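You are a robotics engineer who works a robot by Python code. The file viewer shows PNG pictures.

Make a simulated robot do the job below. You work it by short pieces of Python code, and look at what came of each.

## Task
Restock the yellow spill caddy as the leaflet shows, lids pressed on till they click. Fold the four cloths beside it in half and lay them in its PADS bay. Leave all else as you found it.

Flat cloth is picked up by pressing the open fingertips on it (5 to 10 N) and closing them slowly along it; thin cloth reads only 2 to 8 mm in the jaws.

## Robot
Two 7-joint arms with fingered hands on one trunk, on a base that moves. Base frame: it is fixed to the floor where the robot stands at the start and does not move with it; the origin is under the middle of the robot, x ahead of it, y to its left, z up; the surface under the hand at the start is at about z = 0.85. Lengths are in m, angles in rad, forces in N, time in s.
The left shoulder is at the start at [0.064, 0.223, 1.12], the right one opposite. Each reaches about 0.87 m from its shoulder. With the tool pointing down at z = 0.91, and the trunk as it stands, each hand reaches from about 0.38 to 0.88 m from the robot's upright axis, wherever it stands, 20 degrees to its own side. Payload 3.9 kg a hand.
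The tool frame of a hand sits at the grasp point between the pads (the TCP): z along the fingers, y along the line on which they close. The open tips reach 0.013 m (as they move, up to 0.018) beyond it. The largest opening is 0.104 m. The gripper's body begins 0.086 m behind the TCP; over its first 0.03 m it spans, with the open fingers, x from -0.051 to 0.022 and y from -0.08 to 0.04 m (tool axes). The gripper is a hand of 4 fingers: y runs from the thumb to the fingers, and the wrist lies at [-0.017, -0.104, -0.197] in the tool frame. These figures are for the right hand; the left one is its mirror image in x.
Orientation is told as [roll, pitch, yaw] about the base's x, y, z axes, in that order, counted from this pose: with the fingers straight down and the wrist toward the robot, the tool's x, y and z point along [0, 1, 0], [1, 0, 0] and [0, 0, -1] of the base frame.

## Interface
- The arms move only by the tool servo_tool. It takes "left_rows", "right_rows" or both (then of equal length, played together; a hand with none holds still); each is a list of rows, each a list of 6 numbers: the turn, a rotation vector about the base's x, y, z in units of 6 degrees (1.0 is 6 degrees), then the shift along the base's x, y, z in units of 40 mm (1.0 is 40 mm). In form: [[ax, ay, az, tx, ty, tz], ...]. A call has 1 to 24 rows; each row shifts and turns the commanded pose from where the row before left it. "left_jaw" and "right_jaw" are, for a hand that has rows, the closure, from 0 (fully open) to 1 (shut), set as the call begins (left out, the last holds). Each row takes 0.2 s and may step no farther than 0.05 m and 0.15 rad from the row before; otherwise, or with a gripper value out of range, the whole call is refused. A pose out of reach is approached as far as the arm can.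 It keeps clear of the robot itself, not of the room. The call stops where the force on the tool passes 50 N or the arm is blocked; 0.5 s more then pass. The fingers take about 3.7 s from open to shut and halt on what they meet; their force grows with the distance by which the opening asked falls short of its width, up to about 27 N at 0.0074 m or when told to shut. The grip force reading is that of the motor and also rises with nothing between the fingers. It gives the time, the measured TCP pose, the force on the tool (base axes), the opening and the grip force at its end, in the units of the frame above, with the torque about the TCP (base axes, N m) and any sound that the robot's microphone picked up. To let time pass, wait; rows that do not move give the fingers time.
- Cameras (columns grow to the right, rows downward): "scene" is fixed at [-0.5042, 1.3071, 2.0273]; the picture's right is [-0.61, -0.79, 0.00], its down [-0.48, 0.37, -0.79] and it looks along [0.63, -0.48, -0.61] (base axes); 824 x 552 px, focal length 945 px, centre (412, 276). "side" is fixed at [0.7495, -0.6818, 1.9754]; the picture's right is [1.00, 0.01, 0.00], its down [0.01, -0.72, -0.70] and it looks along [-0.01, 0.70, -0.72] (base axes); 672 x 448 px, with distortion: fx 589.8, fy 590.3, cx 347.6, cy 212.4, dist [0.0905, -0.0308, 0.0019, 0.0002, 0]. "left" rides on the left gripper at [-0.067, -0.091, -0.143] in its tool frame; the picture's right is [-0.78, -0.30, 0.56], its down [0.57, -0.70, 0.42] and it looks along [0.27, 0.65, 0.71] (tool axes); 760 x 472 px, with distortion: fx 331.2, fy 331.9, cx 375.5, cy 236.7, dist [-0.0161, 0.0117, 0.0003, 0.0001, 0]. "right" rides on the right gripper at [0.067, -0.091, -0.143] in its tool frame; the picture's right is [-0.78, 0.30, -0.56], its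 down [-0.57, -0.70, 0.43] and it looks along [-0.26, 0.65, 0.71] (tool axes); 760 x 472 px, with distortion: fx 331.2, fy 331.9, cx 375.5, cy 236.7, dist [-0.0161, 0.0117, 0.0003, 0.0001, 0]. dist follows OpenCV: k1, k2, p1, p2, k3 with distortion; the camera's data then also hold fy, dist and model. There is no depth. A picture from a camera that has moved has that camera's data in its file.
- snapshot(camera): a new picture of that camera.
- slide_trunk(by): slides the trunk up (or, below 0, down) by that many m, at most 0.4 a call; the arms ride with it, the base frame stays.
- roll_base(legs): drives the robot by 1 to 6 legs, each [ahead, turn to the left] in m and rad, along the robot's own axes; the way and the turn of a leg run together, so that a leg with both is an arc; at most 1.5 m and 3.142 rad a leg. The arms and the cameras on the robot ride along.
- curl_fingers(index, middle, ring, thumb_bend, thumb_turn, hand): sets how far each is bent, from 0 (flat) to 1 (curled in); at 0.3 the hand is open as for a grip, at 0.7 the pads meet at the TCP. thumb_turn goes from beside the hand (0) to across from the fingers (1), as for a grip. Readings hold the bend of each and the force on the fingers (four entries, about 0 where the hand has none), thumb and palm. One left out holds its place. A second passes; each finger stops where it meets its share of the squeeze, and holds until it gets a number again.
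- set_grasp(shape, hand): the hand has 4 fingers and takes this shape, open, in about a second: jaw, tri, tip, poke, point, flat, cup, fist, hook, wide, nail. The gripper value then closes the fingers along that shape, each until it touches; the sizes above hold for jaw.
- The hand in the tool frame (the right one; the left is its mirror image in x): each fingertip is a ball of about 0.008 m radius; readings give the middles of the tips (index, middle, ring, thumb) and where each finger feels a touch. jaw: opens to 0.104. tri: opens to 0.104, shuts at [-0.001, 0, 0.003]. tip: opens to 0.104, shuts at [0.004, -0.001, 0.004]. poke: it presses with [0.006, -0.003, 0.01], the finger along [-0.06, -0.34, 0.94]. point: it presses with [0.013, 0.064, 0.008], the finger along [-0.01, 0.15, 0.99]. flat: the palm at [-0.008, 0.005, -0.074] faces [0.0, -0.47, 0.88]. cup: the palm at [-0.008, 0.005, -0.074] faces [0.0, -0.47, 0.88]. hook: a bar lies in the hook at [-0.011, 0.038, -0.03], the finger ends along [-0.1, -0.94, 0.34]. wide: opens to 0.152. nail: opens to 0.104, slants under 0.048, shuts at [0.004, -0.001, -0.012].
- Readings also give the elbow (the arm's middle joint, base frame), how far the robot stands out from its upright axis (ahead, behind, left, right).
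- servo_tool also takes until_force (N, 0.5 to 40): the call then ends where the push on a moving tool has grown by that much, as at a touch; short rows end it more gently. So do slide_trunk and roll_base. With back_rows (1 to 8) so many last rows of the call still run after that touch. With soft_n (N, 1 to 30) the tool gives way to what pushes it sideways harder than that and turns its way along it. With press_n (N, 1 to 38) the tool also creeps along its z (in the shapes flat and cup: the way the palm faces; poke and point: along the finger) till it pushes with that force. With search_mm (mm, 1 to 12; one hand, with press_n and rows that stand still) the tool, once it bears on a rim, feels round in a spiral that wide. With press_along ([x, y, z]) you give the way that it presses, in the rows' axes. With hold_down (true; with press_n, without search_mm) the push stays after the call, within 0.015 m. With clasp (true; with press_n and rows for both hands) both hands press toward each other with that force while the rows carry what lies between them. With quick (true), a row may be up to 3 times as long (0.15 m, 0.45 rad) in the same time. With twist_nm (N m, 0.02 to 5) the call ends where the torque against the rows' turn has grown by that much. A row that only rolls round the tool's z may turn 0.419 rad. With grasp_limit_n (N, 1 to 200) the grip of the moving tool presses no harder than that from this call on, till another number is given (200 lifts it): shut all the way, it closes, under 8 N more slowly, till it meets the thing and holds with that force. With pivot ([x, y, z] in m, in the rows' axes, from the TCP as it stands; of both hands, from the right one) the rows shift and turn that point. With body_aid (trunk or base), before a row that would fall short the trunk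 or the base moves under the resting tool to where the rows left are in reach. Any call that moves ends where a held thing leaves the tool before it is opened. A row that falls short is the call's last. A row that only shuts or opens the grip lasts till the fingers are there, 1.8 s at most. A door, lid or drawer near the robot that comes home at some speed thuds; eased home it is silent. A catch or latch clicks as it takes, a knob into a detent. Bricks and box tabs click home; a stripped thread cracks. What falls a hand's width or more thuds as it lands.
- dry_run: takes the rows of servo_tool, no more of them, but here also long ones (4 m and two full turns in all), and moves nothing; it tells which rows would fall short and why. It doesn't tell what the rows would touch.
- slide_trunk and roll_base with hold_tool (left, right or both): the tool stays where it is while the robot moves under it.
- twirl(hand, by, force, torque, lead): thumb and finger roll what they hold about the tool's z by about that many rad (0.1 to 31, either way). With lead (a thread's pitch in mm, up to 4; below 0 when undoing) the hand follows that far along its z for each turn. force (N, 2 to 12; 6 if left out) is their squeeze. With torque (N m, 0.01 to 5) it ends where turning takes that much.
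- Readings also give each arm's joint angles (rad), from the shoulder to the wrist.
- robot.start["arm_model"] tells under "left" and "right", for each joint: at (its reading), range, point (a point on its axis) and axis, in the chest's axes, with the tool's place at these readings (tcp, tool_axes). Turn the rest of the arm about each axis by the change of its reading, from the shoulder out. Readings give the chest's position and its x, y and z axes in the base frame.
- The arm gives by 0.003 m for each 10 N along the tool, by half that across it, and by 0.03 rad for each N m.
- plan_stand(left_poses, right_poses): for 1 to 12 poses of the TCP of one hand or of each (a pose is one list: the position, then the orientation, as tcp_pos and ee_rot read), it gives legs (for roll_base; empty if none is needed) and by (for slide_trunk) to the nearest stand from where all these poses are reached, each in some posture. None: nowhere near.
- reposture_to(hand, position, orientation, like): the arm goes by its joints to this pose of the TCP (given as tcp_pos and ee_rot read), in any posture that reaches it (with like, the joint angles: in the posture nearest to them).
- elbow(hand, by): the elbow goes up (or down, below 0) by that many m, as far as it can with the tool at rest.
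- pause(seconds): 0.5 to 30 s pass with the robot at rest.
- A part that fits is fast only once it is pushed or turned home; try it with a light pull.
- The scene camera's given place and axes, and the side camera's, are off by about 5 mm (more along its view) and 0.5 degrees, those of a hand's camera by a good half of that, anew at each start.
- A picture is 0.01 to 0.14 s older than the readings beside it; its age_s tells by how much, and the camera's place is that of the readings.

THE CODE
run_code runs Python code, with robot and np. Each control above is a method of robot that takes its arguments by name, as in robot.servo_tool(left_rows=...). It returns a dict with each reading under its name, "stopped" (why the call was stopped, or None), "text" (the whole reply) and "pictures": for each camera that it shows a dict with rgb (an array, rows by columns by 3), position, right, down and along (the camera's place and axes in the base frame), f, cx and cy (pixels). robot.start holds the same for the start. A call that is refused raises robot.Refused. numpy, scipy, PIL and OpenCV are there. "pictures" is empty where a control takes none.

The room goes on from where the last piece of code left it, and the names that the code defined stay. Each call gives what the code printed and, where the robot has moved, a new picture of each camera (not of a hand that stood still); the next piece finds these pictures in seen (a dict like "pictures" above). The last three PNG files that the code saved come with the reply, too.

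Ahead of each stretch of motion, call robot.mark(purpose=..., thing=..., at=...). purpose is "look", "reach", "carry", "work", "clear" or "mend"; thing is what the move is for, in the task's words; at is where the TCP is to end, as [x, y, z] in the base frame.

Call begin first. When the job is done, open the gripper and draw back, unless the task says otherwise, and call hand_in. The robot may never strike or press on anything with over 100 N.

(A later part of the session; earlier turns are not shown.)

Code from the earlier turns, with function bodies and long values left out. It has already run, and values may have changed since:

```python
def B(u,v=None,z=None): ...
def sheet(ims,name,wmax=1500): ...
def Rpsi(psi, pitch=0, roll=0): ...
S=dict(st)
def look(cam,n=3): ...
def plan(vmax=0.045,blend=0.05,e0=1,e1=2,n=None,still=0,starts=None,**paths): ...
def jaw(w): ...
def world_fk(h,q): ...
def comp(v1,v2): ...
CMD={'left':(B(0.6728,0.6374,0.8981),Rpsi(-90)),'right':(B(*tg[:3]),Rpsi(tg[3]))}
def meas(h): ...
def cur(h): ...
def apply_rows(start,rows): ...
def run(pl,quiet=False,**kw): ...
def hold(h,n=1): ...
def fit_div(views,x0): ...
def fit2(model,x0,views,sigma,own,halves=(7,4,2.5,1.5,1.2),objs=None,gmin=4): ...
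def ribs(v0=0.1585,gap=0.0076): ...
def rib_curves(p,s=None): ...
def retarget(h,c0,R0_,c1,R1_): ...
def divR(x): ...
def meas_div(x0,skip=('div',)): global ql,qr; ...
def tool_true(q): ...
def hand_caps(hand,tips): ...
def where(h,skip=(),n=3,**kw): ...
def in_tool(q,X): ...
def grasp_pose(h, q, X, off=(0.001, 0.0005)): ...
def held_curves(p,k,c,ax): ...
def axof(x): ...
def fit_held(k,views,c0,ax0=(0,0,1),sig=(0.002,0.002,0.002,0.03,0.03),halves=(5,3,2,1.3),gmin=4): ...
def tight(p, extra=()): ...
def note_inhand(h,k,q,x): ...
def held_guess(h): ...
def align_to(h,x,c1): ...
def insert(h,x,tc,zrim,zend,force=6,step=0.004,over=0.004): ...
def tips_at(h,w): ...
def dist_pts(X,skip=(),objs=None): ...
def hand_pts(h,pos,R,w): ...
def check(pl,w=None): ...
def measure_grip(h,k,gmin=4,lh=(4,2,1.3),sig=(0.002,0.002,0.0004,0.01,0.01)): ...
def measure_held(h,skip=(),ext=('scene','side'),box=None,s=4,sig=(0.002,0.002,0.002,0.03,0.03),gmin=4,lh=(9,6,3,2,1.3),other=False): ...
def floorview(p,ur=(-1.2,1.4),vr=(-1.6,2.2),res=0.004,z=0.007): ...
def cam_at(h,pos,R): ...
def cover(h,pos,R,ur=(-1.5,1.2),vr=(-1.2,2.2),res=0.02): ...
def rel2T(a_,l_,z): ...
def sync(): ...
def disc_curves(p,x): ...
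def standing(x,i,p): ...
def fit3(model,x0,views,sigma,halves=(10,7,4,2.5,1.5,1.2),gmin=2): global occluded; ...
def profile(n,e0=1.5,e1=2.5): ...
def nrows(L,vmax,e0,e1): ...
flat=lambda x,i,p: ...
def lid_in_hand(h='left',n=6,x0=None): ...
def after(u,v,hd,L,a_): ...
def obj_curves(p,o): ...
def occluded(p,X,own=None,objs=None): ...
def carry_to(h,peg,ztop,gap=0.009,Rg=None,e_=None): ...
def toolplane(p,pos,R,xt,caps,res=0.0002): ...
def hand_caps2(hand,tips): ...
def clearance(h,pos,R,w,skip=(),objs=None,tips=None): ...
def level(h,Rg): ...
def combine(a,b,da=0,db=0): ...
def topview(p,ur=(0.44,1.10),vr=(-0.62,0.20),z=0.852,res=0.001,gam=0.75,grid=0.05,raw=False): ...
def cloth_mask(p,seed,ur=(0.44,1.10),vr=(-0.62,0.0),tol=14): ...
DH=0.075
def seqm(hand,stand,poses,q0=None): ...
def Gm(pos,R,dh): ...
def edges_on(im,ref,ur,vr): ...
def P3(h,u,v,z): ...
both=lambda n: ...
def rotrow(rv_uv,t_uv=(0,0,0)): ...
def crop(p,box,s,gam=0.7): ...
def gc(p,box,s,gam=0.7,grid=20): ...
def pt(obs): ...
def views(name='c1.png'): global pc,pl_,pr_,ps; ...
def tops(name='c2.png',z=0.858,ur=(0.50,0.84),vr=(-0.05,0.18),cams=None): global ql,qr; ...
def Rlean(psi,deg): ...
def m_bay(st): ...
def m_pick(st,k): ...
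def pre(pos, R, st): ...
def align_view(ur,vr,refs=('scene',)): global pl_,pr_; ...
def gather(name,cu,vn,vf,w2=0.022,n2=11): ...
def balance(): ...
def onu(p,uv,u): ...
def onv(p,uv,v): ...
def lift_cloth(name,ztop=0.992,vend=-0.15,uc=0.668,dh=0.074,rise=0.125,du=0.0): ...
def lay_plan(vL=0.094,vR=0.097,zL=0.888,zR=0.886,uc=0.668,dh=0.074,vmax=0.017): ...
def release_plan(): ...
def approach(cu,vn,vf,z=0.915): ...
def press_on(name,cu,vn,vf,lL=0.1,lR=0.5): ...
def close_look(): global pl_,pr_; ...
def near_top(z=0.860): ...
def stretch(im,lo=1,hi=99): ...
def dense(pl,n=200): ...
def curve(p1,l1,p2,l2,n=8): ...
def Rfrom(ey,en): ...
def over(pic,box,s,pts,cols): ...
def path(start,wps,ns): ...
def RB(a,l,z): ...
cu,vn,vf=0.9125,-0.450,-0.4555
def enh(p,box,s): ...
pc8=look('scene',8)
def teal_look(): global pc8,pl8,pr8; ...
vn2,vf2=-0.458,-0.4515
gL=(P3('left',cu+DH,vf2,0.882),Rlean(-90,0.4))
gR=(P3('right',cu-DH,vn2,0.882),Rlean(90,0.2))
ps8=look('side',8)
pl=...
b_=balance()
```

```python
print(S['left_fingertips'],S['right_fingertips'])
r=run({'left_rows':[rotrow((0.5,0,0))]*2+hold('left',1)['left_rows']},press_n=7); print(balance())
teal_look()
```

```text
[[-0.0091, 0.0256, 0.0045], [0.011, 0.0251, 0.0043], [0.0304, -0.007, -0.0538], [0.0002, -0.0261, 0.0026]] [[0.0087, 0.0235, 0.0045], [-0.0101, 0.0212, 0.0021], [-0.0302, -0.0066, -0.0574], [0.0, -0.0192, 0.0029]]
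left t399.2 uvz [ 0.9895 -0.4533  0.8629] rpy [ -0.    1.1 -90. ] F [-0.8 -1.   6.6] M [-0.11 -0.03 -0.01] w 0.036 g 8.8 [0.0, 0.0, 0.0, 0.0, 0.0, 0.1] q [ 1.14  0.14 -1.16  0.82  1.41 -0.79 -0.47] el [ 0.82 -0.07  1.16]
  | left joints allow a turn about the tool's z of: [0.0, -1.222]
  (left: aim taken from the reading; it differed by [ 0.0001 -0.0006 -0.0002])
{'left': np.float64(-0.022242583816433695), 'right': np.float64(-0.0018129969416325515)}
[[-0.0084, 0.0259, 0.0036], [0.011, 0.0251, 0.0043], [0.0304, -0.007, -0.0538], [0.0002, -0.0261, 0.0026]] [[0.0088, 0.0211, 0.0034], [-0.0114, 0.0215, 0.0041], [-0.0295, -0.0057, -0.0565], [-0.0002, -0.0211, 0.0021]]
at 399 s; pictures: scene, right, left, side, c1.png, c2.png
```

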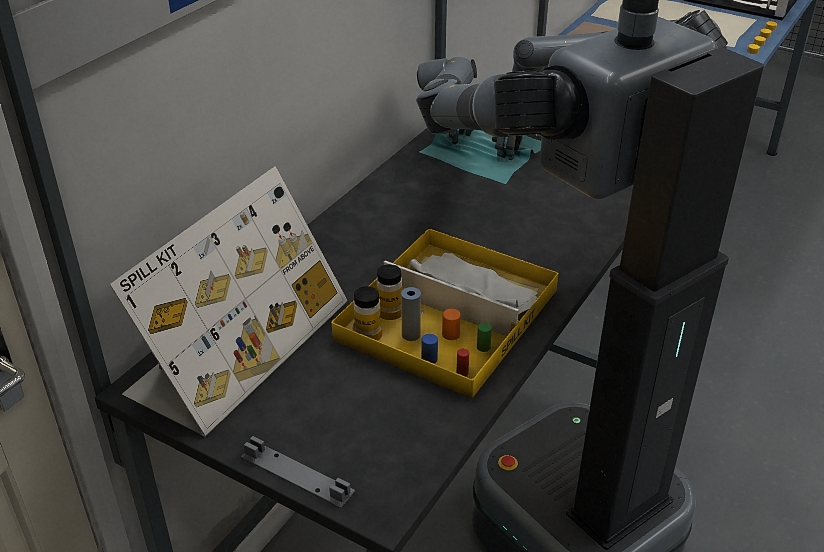

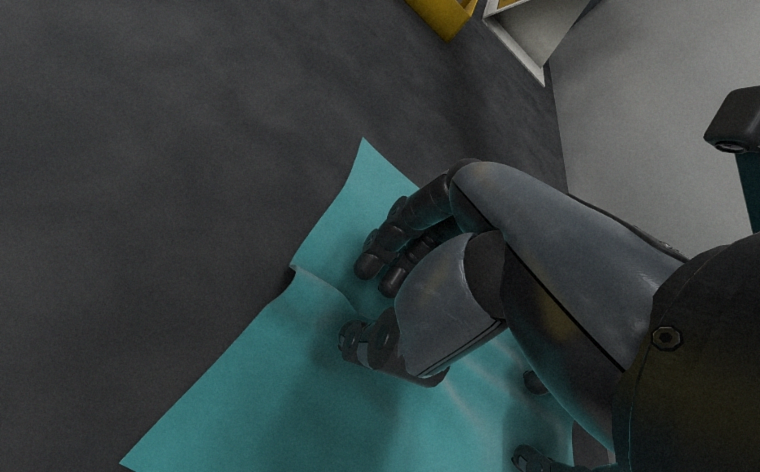

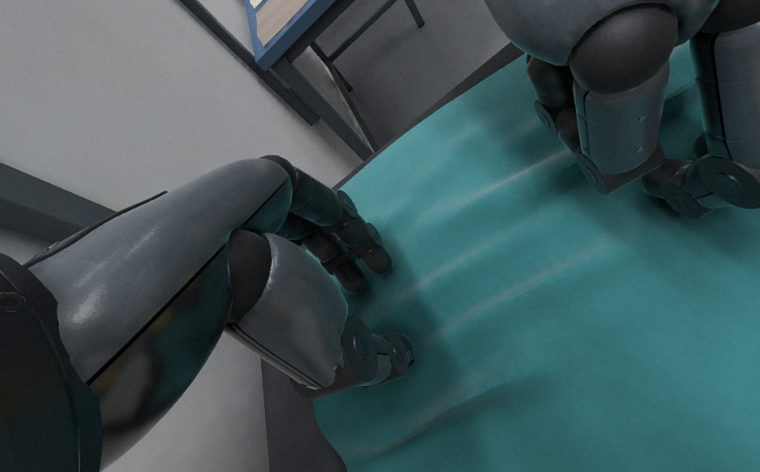

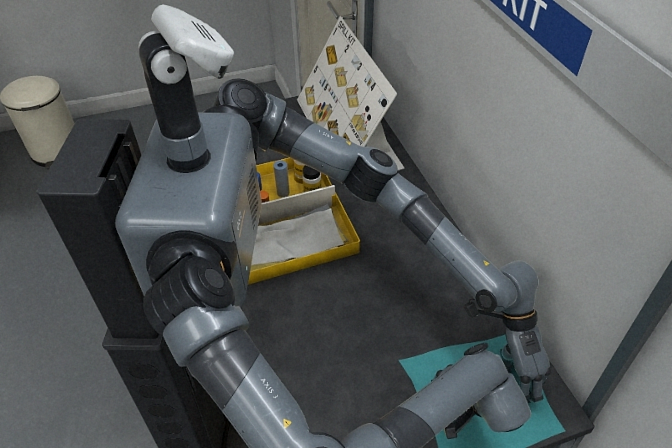

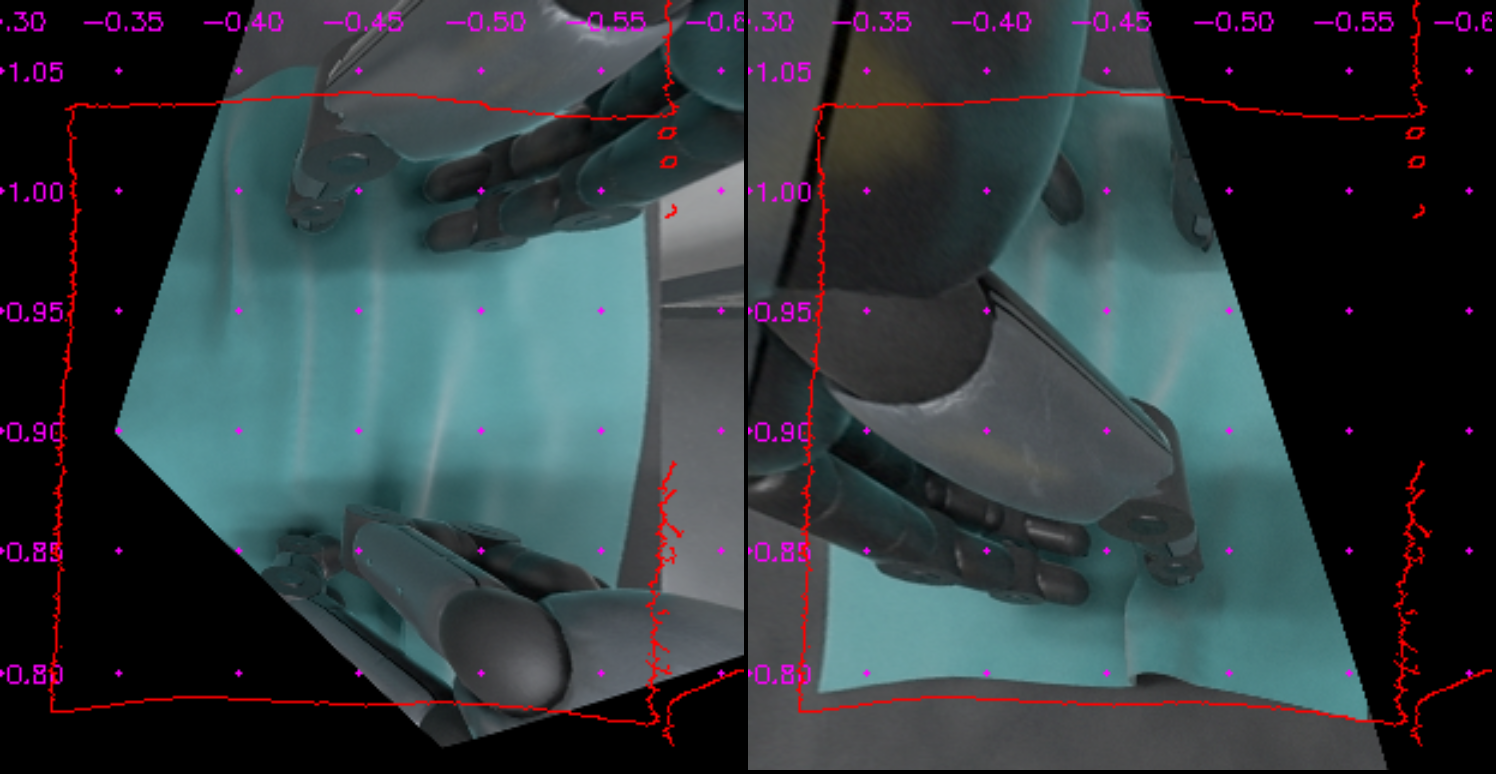

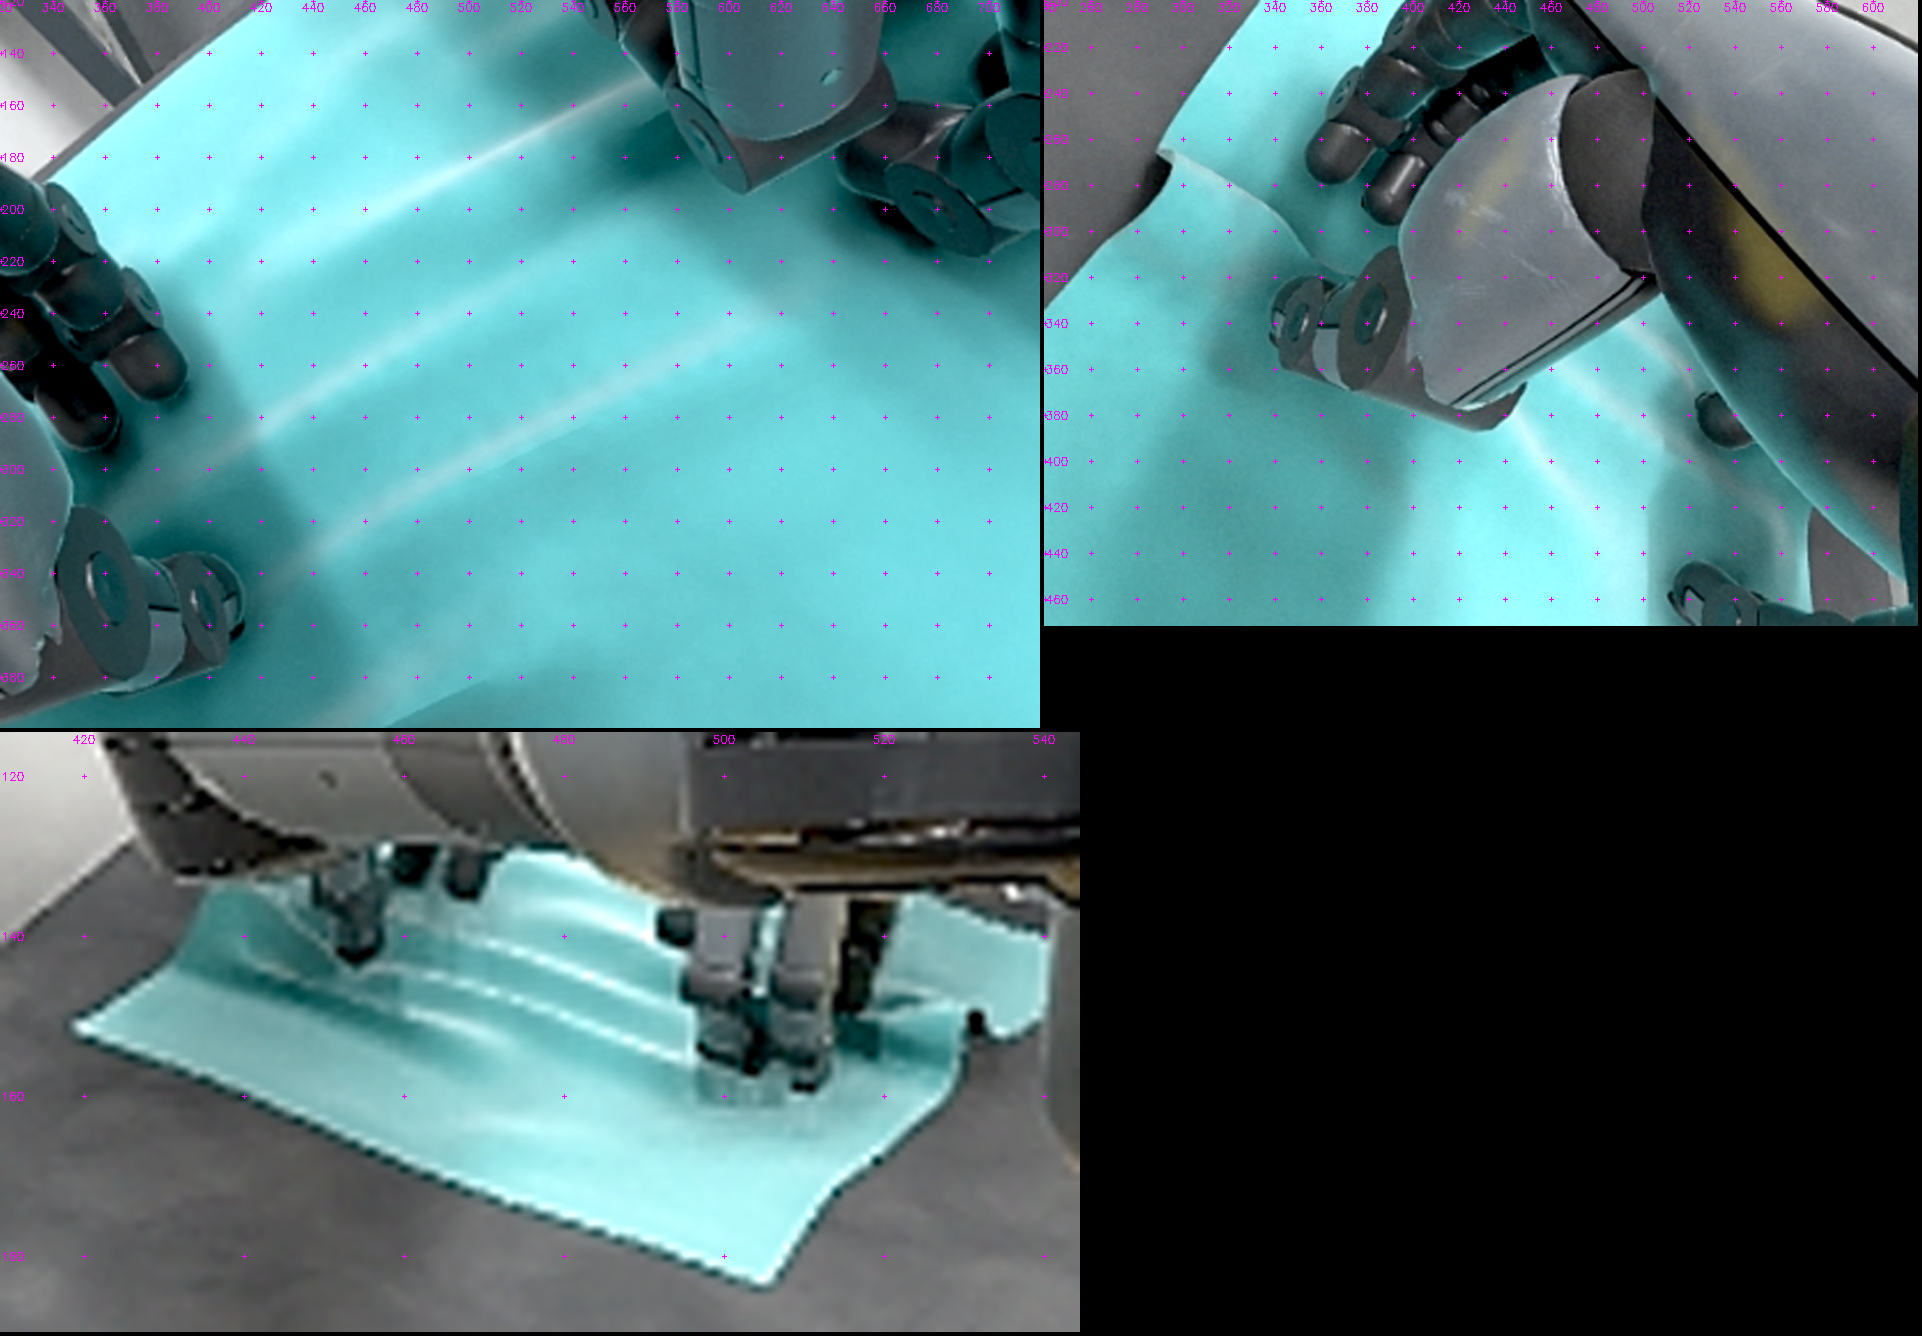

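```python
pl={'left_rows':[rotrow((-0.25,0,0))]+hold('left',4)['left_rows'],'right_rows':hold('right',5)['right_rows']}
r=run(pl,press_n=7,left_jaw=jaw(0.016),right_jaw=jaw(0.016),grasp_limit_n=10)
print(balance()); teal_look()
```

```text
left t400.7 uvz [ 0.9889 -0.4541  0.8624] rpy [  0.1   1.1 -90. ] F [ 0.3 -4.   5.9] M [-0.04  0.    0.02] w 0.0141 g 4.5 [0.1, 0.1, 0.0, 0.0, 0.0, 0.0] q [ 1.14  0.14 -1.16  0.82  1.4  -0.79 -0.47] el [ 0.82 -0.07  1.16]
right t400.7 uvz [ 0.8388 -0.4595  0.8644] rpy [ 0.1 -0.3 90. ] F [-1.3  3.7  8.4] M [0.18 0.07 0.  ] w 0.0123 g 2.3 [2.2, 0.0, 0.0, 0.1, 0.0, 0.0] q [ 0.78  0.95 -0.99  1.57  1.85 -1.23 -1.4 ] el [ 0.52 -0.6   1.17]
  | left joints allow a turn about the tool's z of: [0.0, -1.222]
  | right joints allow a turn about the tool's z of: [3.491, -1.047]
  (left: aim taken from the reading; it differed by [-0.0006 -0.0007 -0.0005])
  (right: aim taken from the reading; it differed by [-0.0006  0.0007  0.0001])
{'left': np.float64(-0.007015463316084671), 'right': np.float64(0.013781579954285727)}
[[-0.0078, 0.0141, 0.0024], [0.0108, 0.0102, 0.0013], [0.0302, -0.0051, -0.064], [-0.0014, -0.0058, 0.0006]] [[0.0078, 0.0126, 0.0044], [-0.0109, 0.012, 0.002], [-0.0306, -0.0044, -0.0639], [0.0006, -0.0074, 0.0014]]
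at 401 s; pictures: scene, right, left, side, c1.png, c2.png
```

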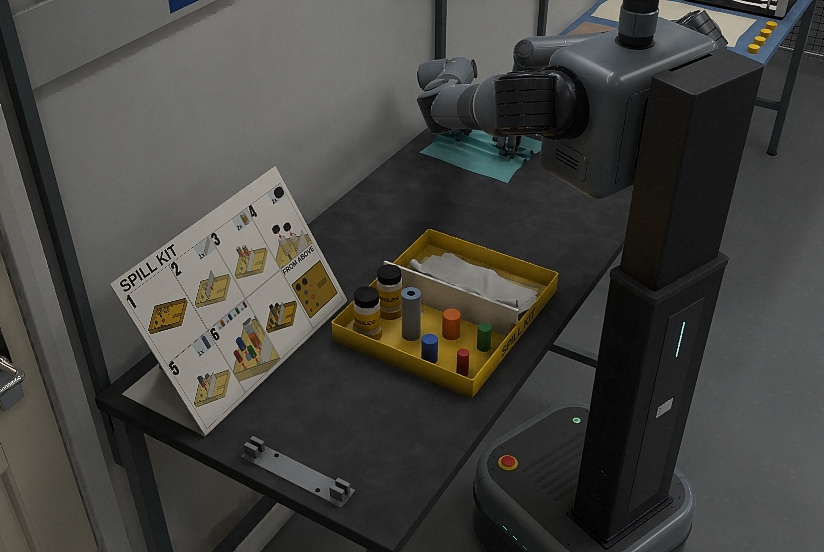

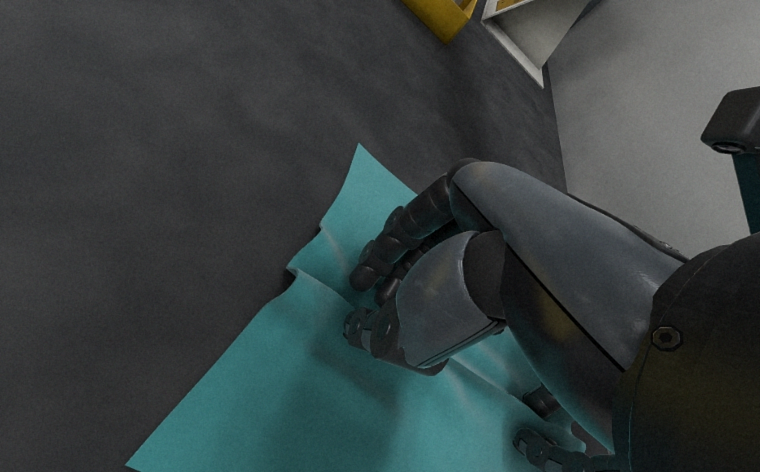

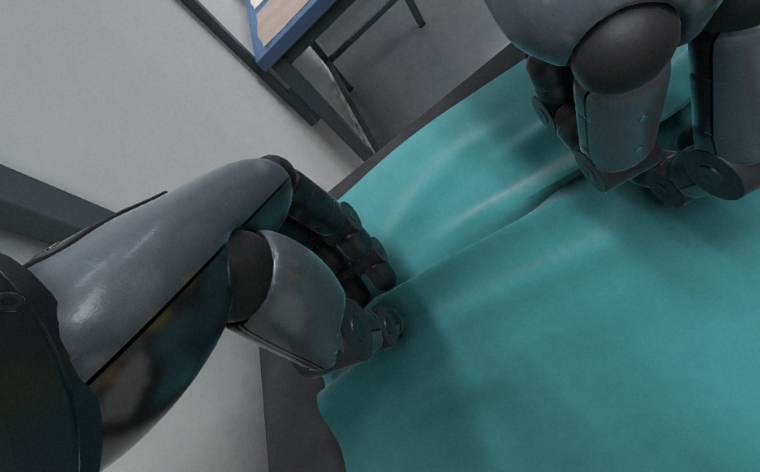

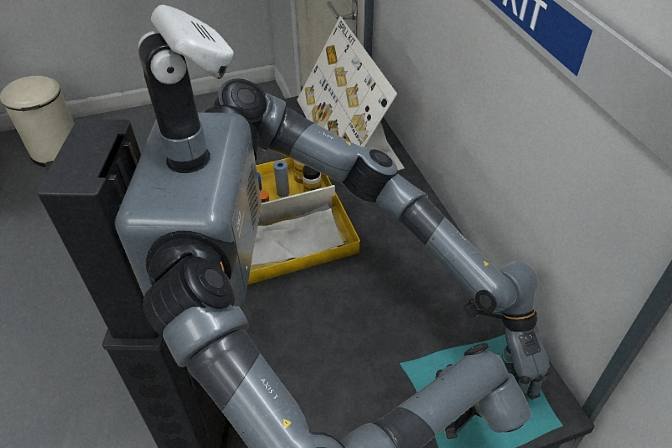

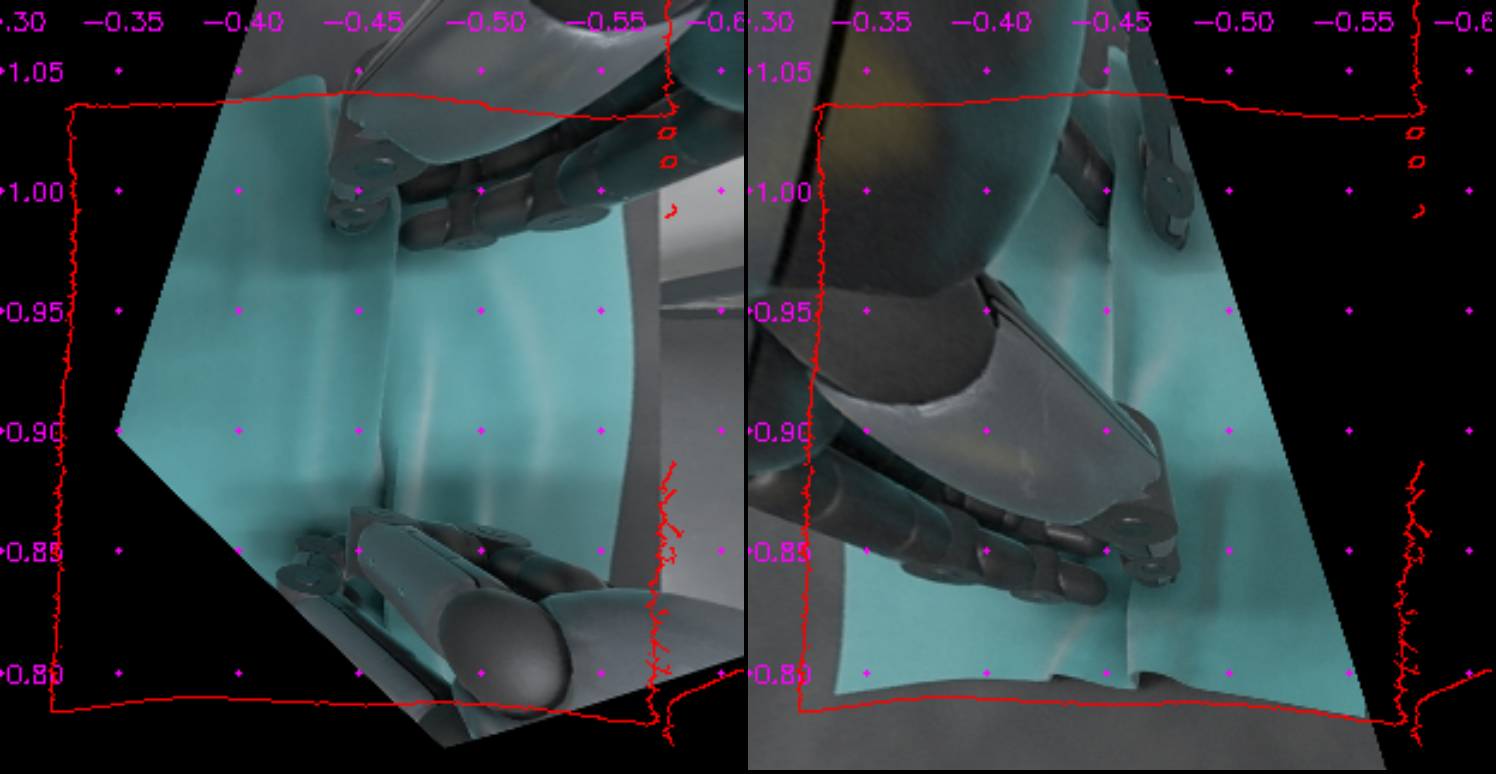

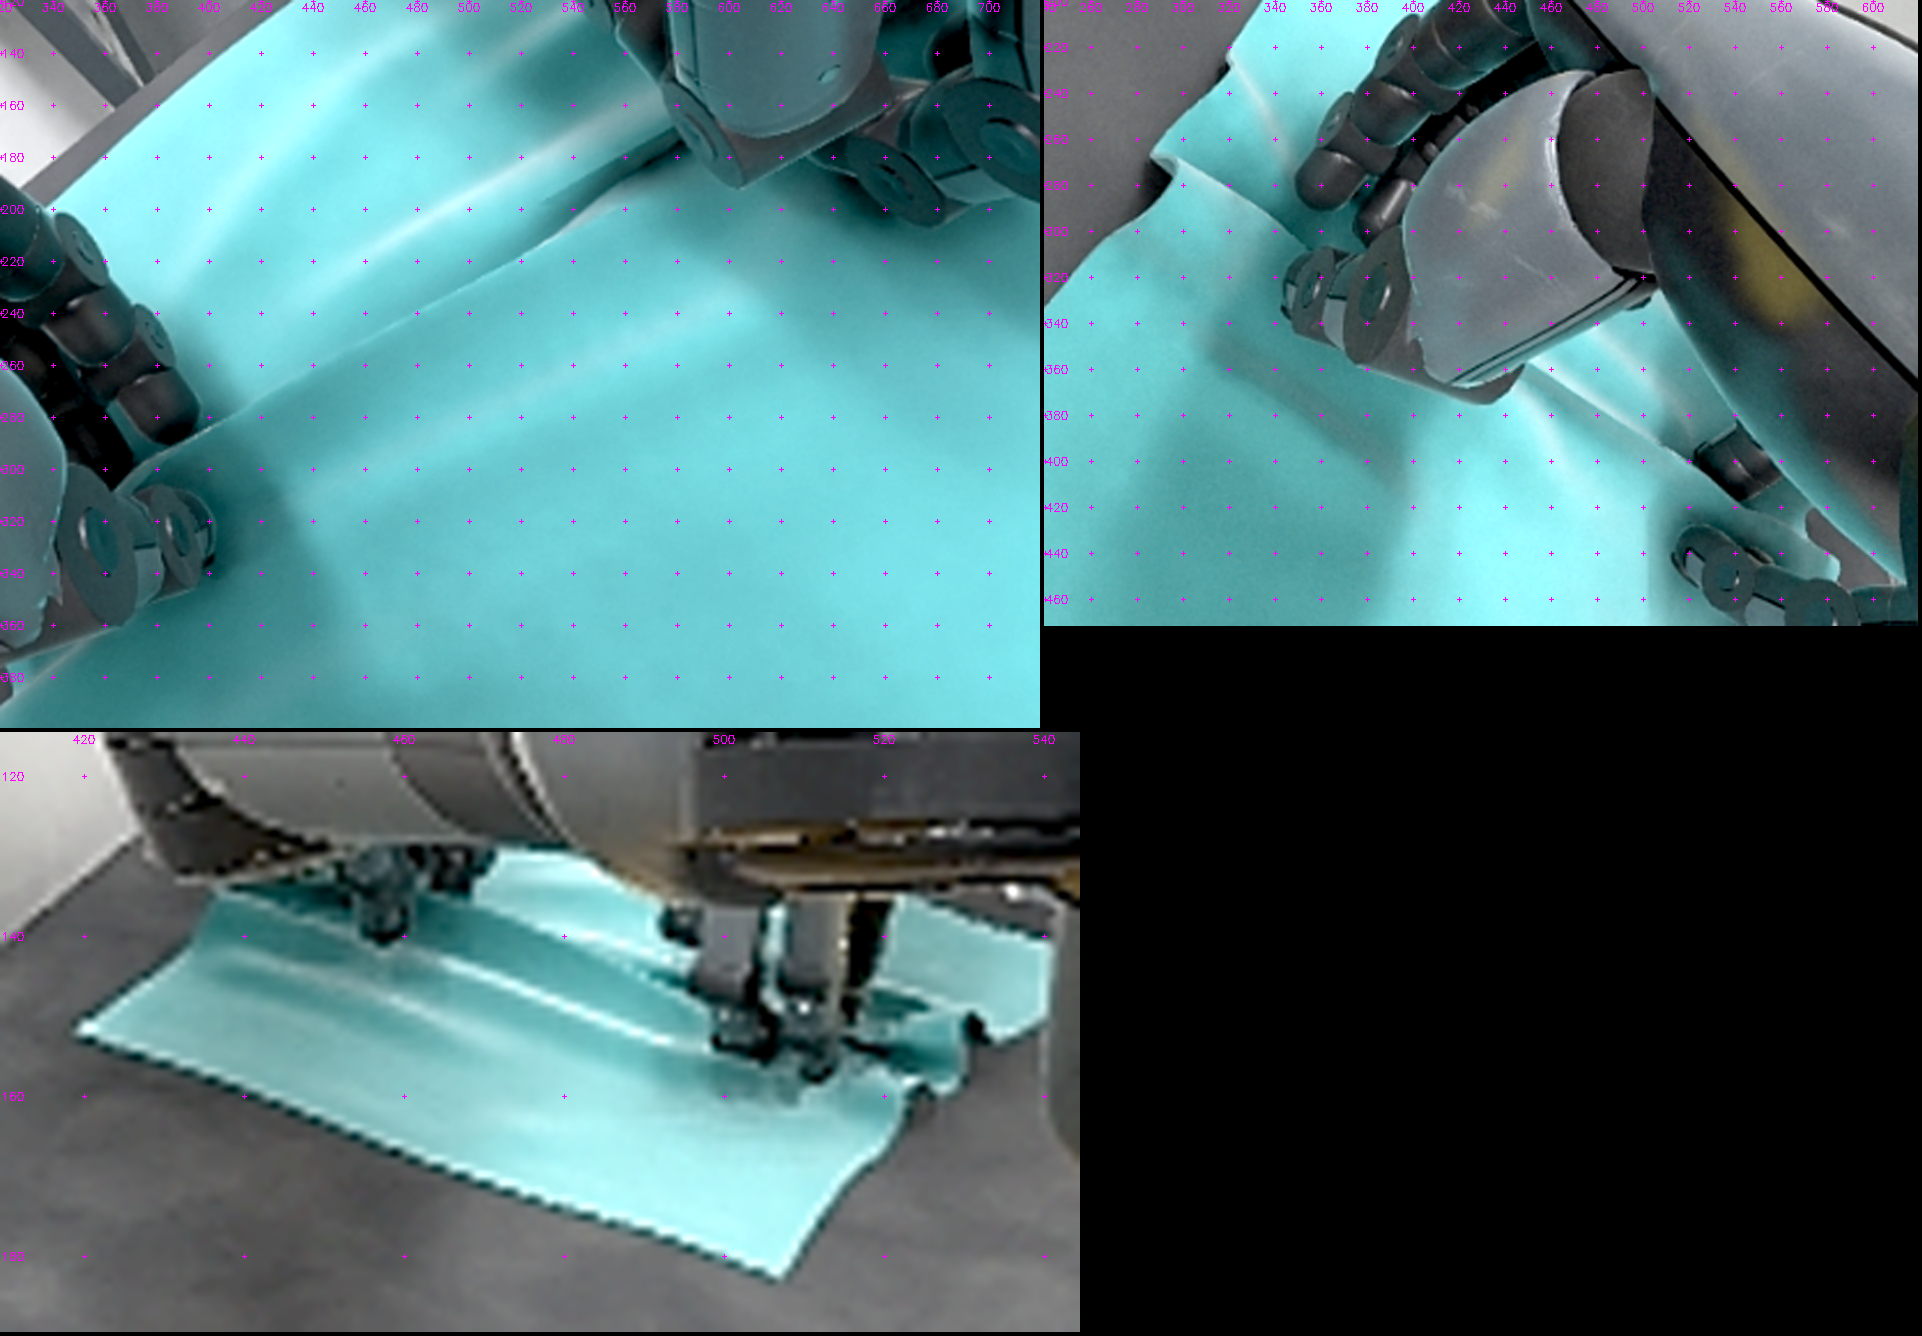

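```python
pr8=look('right',16); pl8=look('left',16); pc8=look('scene',16)
sheet([enh(pr8,(275,215,420,360),6.5),enh(pl8,(500,100,720,240),4.4),enh(pc8,(480,130,545,175),14)],'c2.png',1950)
```

```text
at 401 s; pictures: c2.png
```

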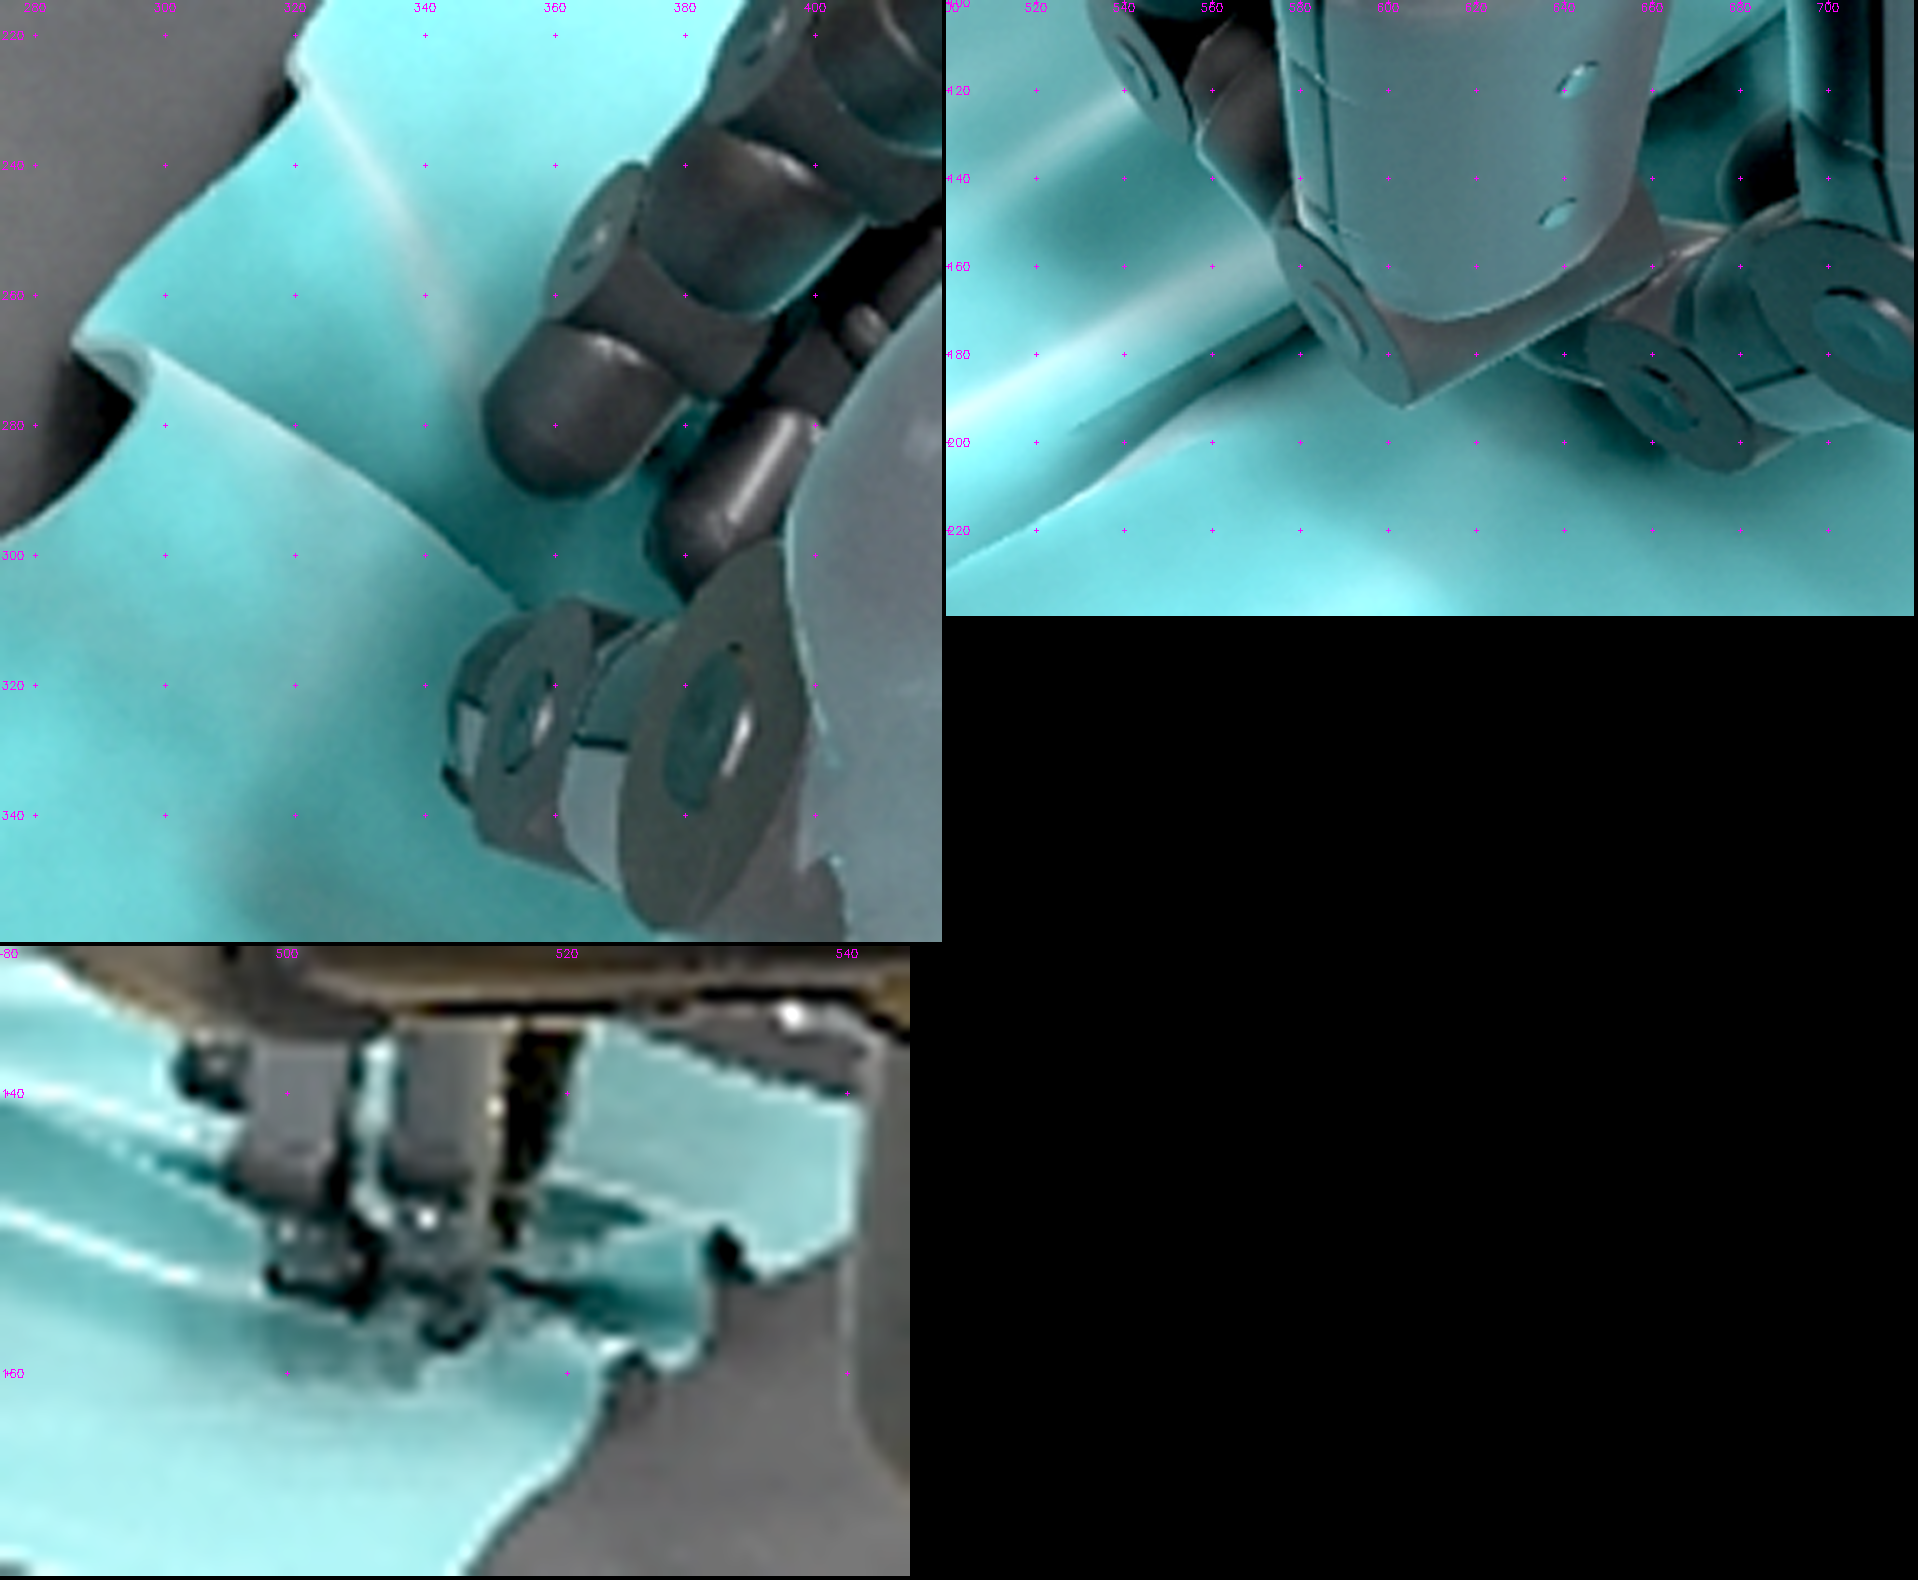

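```python
r=run(both(4),left_jaw=1.0,right_jaw=1.0,grasp_limit_n=10)
print(S['left_fingertips'],S['right_fingertips'])
close_look()
```

```text
left t403.0 uvz [ 0.9888 -0.4548  0.8626] rpy [  0.1   1.  -90. ] F [-0.3 -4.6  6.4] M [-0.07  0.02  0.02] w 0.0084 g 10.4 [0.0, 0.0, 0.0, 0.1, 0.0, 0.1] q [ 1.14  0.13 -1.16  0.81  1.41 -0.79 -0.48] el [ 0.82 -0.07  1.16]
right t403.0 uvz [ 0.8388 -0.4589  0.8648] rpy [ 0.1 -0.3 90. ] F [-1.1  4.7  8.6] M [ 0.17  0.09 -0.02] w 0.0018 g 9.8 [3.9, 0.1, 0.1, 0.1, 0.0, 0.1] q [ 0.78  0.95 -0.99  1.57  1.85 -1.23 -1.4 ] el [ 0.52 -0.6   1.17]
  | left joints allow a turn about the tool's z of: [0.0, -1.222]
  | right joints allow a turn about the tool's z of: [3.491, -1.047]
[[-0.0076, 0.011, 0.003], [0.0113, 0.0074, 0.0017], [0.0302, -0.0051, -0.064], [-0.001, -0.0047, -0.0007]] [[0.0062, 0.0085, 0.0036], [-0.0116, 0.0065, 0.0015], [-0.0302, -0.0053, -0.064], [0.0012, -0.0021, 0.0]]
[[-0.0076, 0.011, 0.003], [0.0113, 0.0074, 0.0017], [0.0302, -0.0051, -0.064], [-0.001, -0.0047, -0.0007]] [[0.0062, 0.0085, 0.0036], [-0.0116, 0.0065, 0.0015], [-0.0302, -0.0053, -0.064], [0.0012, -0.0021, 0.0]]
at 403 s; pictures: scene, right, left, side, c1.png
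```

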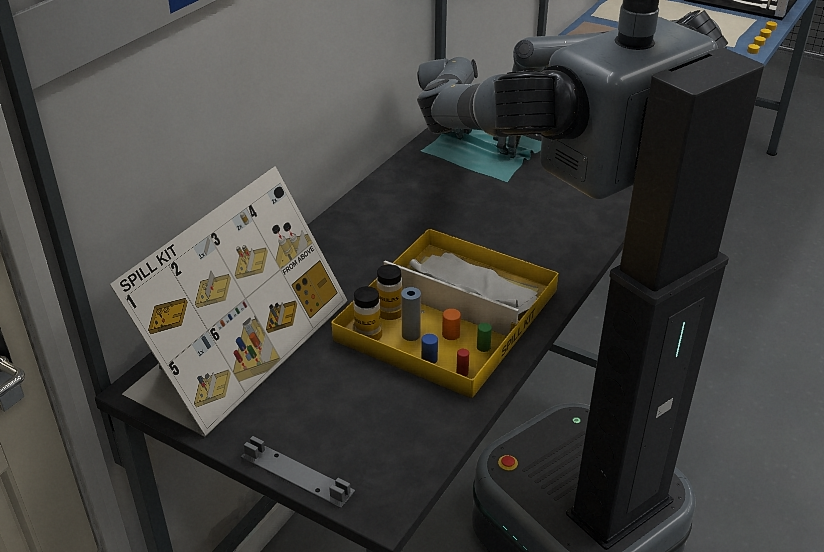

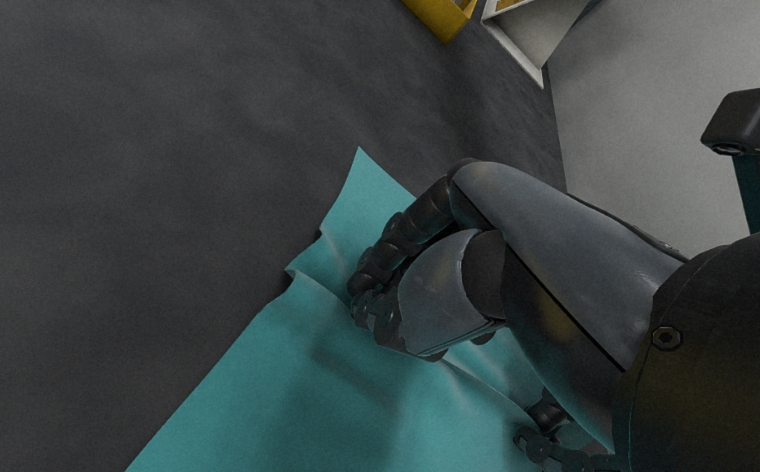

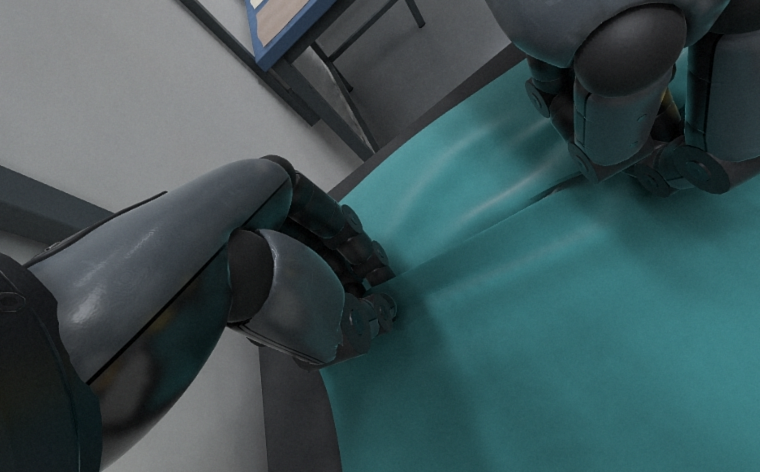

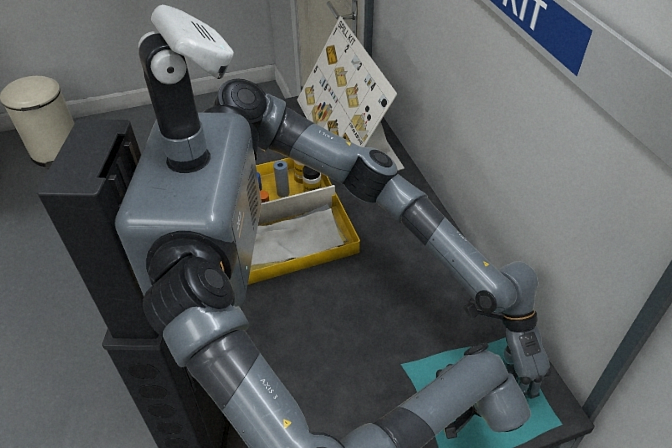

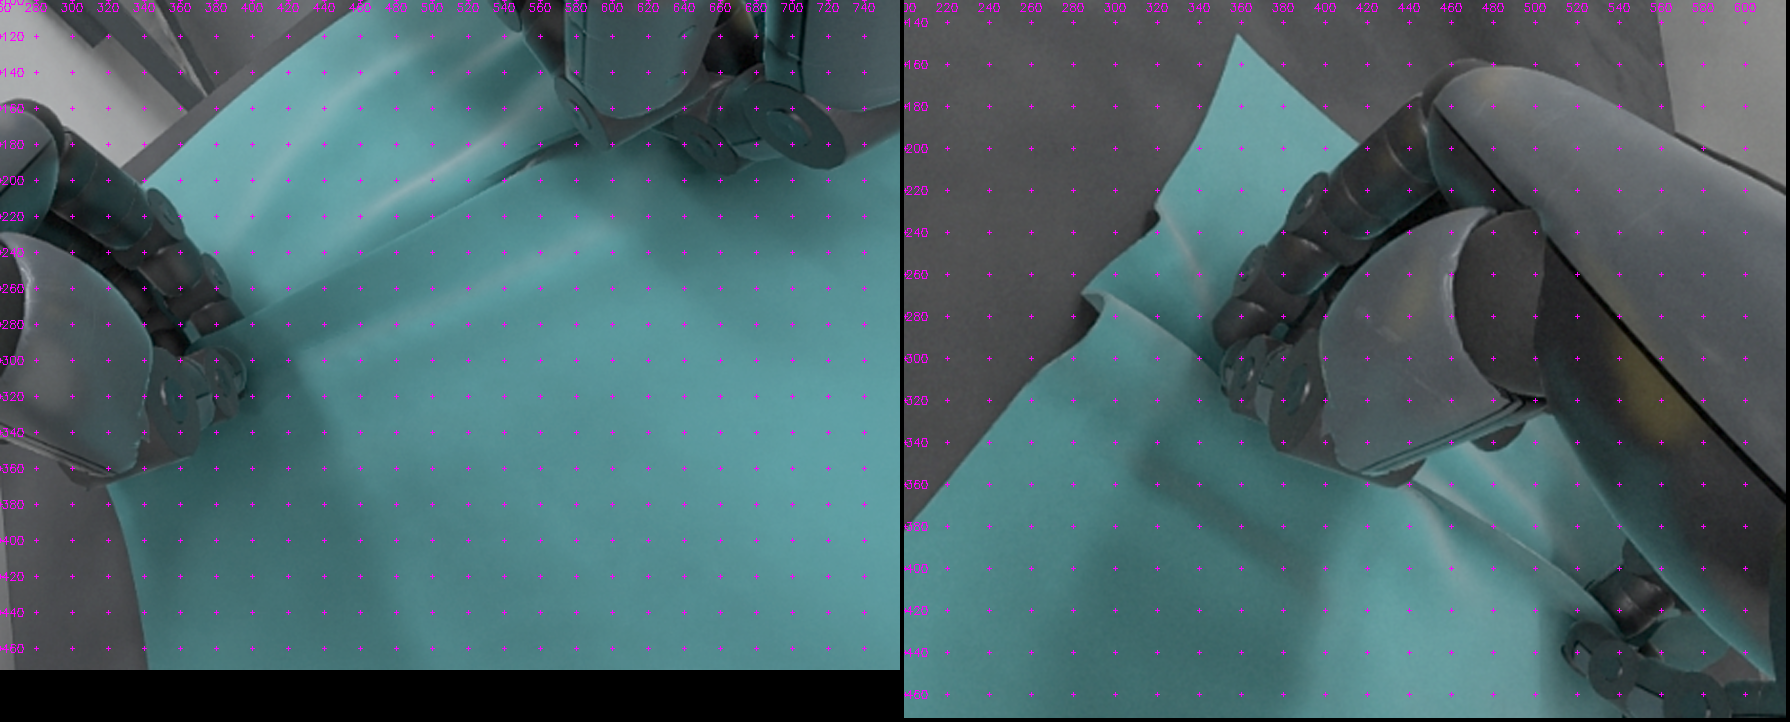

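```python
robot.mark(purpose='mend',thing='teal cloth',at=list(map(float,B(0.84,-0.458,0.90))))
pR,RR=CMD['right']; pL,RL=CMD['left']
a=plan(n=8,e0=1,e1=2,right=[(B(0.842,-0.460,0.905),Rlean(90,0.3))])
first={'left_rows':[rotrow((0,0,0),(0,0,dz)) for dz in (0,0.003,0.003,0.004)]}
b=plan(n=5,e0=2,e1=2,starts={'left':(pL+[0,0,0.01],RL)},left=[(pL+B(-0.006,0,0.050),Rpsi(-90))])
pl=combine(a,{'left_rows':first['left_rows']+b['left_rows']},0,0)
check(pl,{'right':0.05})
r=run(pl,right_jaw=jaw(0.05))
teal_look()
```

```text
left 352 353 354 355 356 358 361 364 365
   right 382 383 383 383 384 385 385 385 385
   hh 58 56 54 53 52 53 57 60 63
right t405.1 uvz [ 0.8427 -0.4629  0.9   ] rpy [ 0.1  0.1 90. ] F [-0.2  0.1 -0.5] M [ 0.01 -0.01 -0.02] w 0.0504 g 0.1 [0.0, 0.1, 0.0, 0.1, 0.0, 0.1] q [ 0.8   1.   -0.95  1.64  1.87 -1.27 -1.35] el [ 0.52 -0.61  1.18]
left t405.1 uvz [ 0.9845 -0.452   0.907 ] rpy [ -0.4   0.7 -89.9] F [-0.1 -0.4  0.2] M [ 0.08 -0.03 -0.01] w 0.0087 g 9.9 [0.0, 0.1, 0.0, 0.0, 0.0, 0.0] q [ 1.14  0.26 -1.14  1.04  1.35 -0.85 -0.32] el [ 0.84 -0.04  1.17]
  | left joints allow a turn about the tool's z of: [0.349, -1.222]
  | right joints allow a turn about the tool's z of: [3.316, -1.222]
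  (right: aim taken from the reading; it differed by [ 0.0007 -0.0029 -0.005 ])
  (left: aim taken from the reading; it differed by [ 0.0016  0.0021 -0.0054])
[[-0.0076, 0.0103, 0.0027], [0.0113, 0.0074, 0.0017], [0.0302, -0.0051, -0.064], [-0.001, -0.0047, -0.0007]] [[0.0101, 0.0335, 0.0045], [-0.0114, 0.0331, 0.0043], [-0.0302, -0.0073, -0.0547], [-0.0001, -0.034, 0.0032]]
at 405 s; pictures: scene, right, left, side, c1.png, c2.png
```

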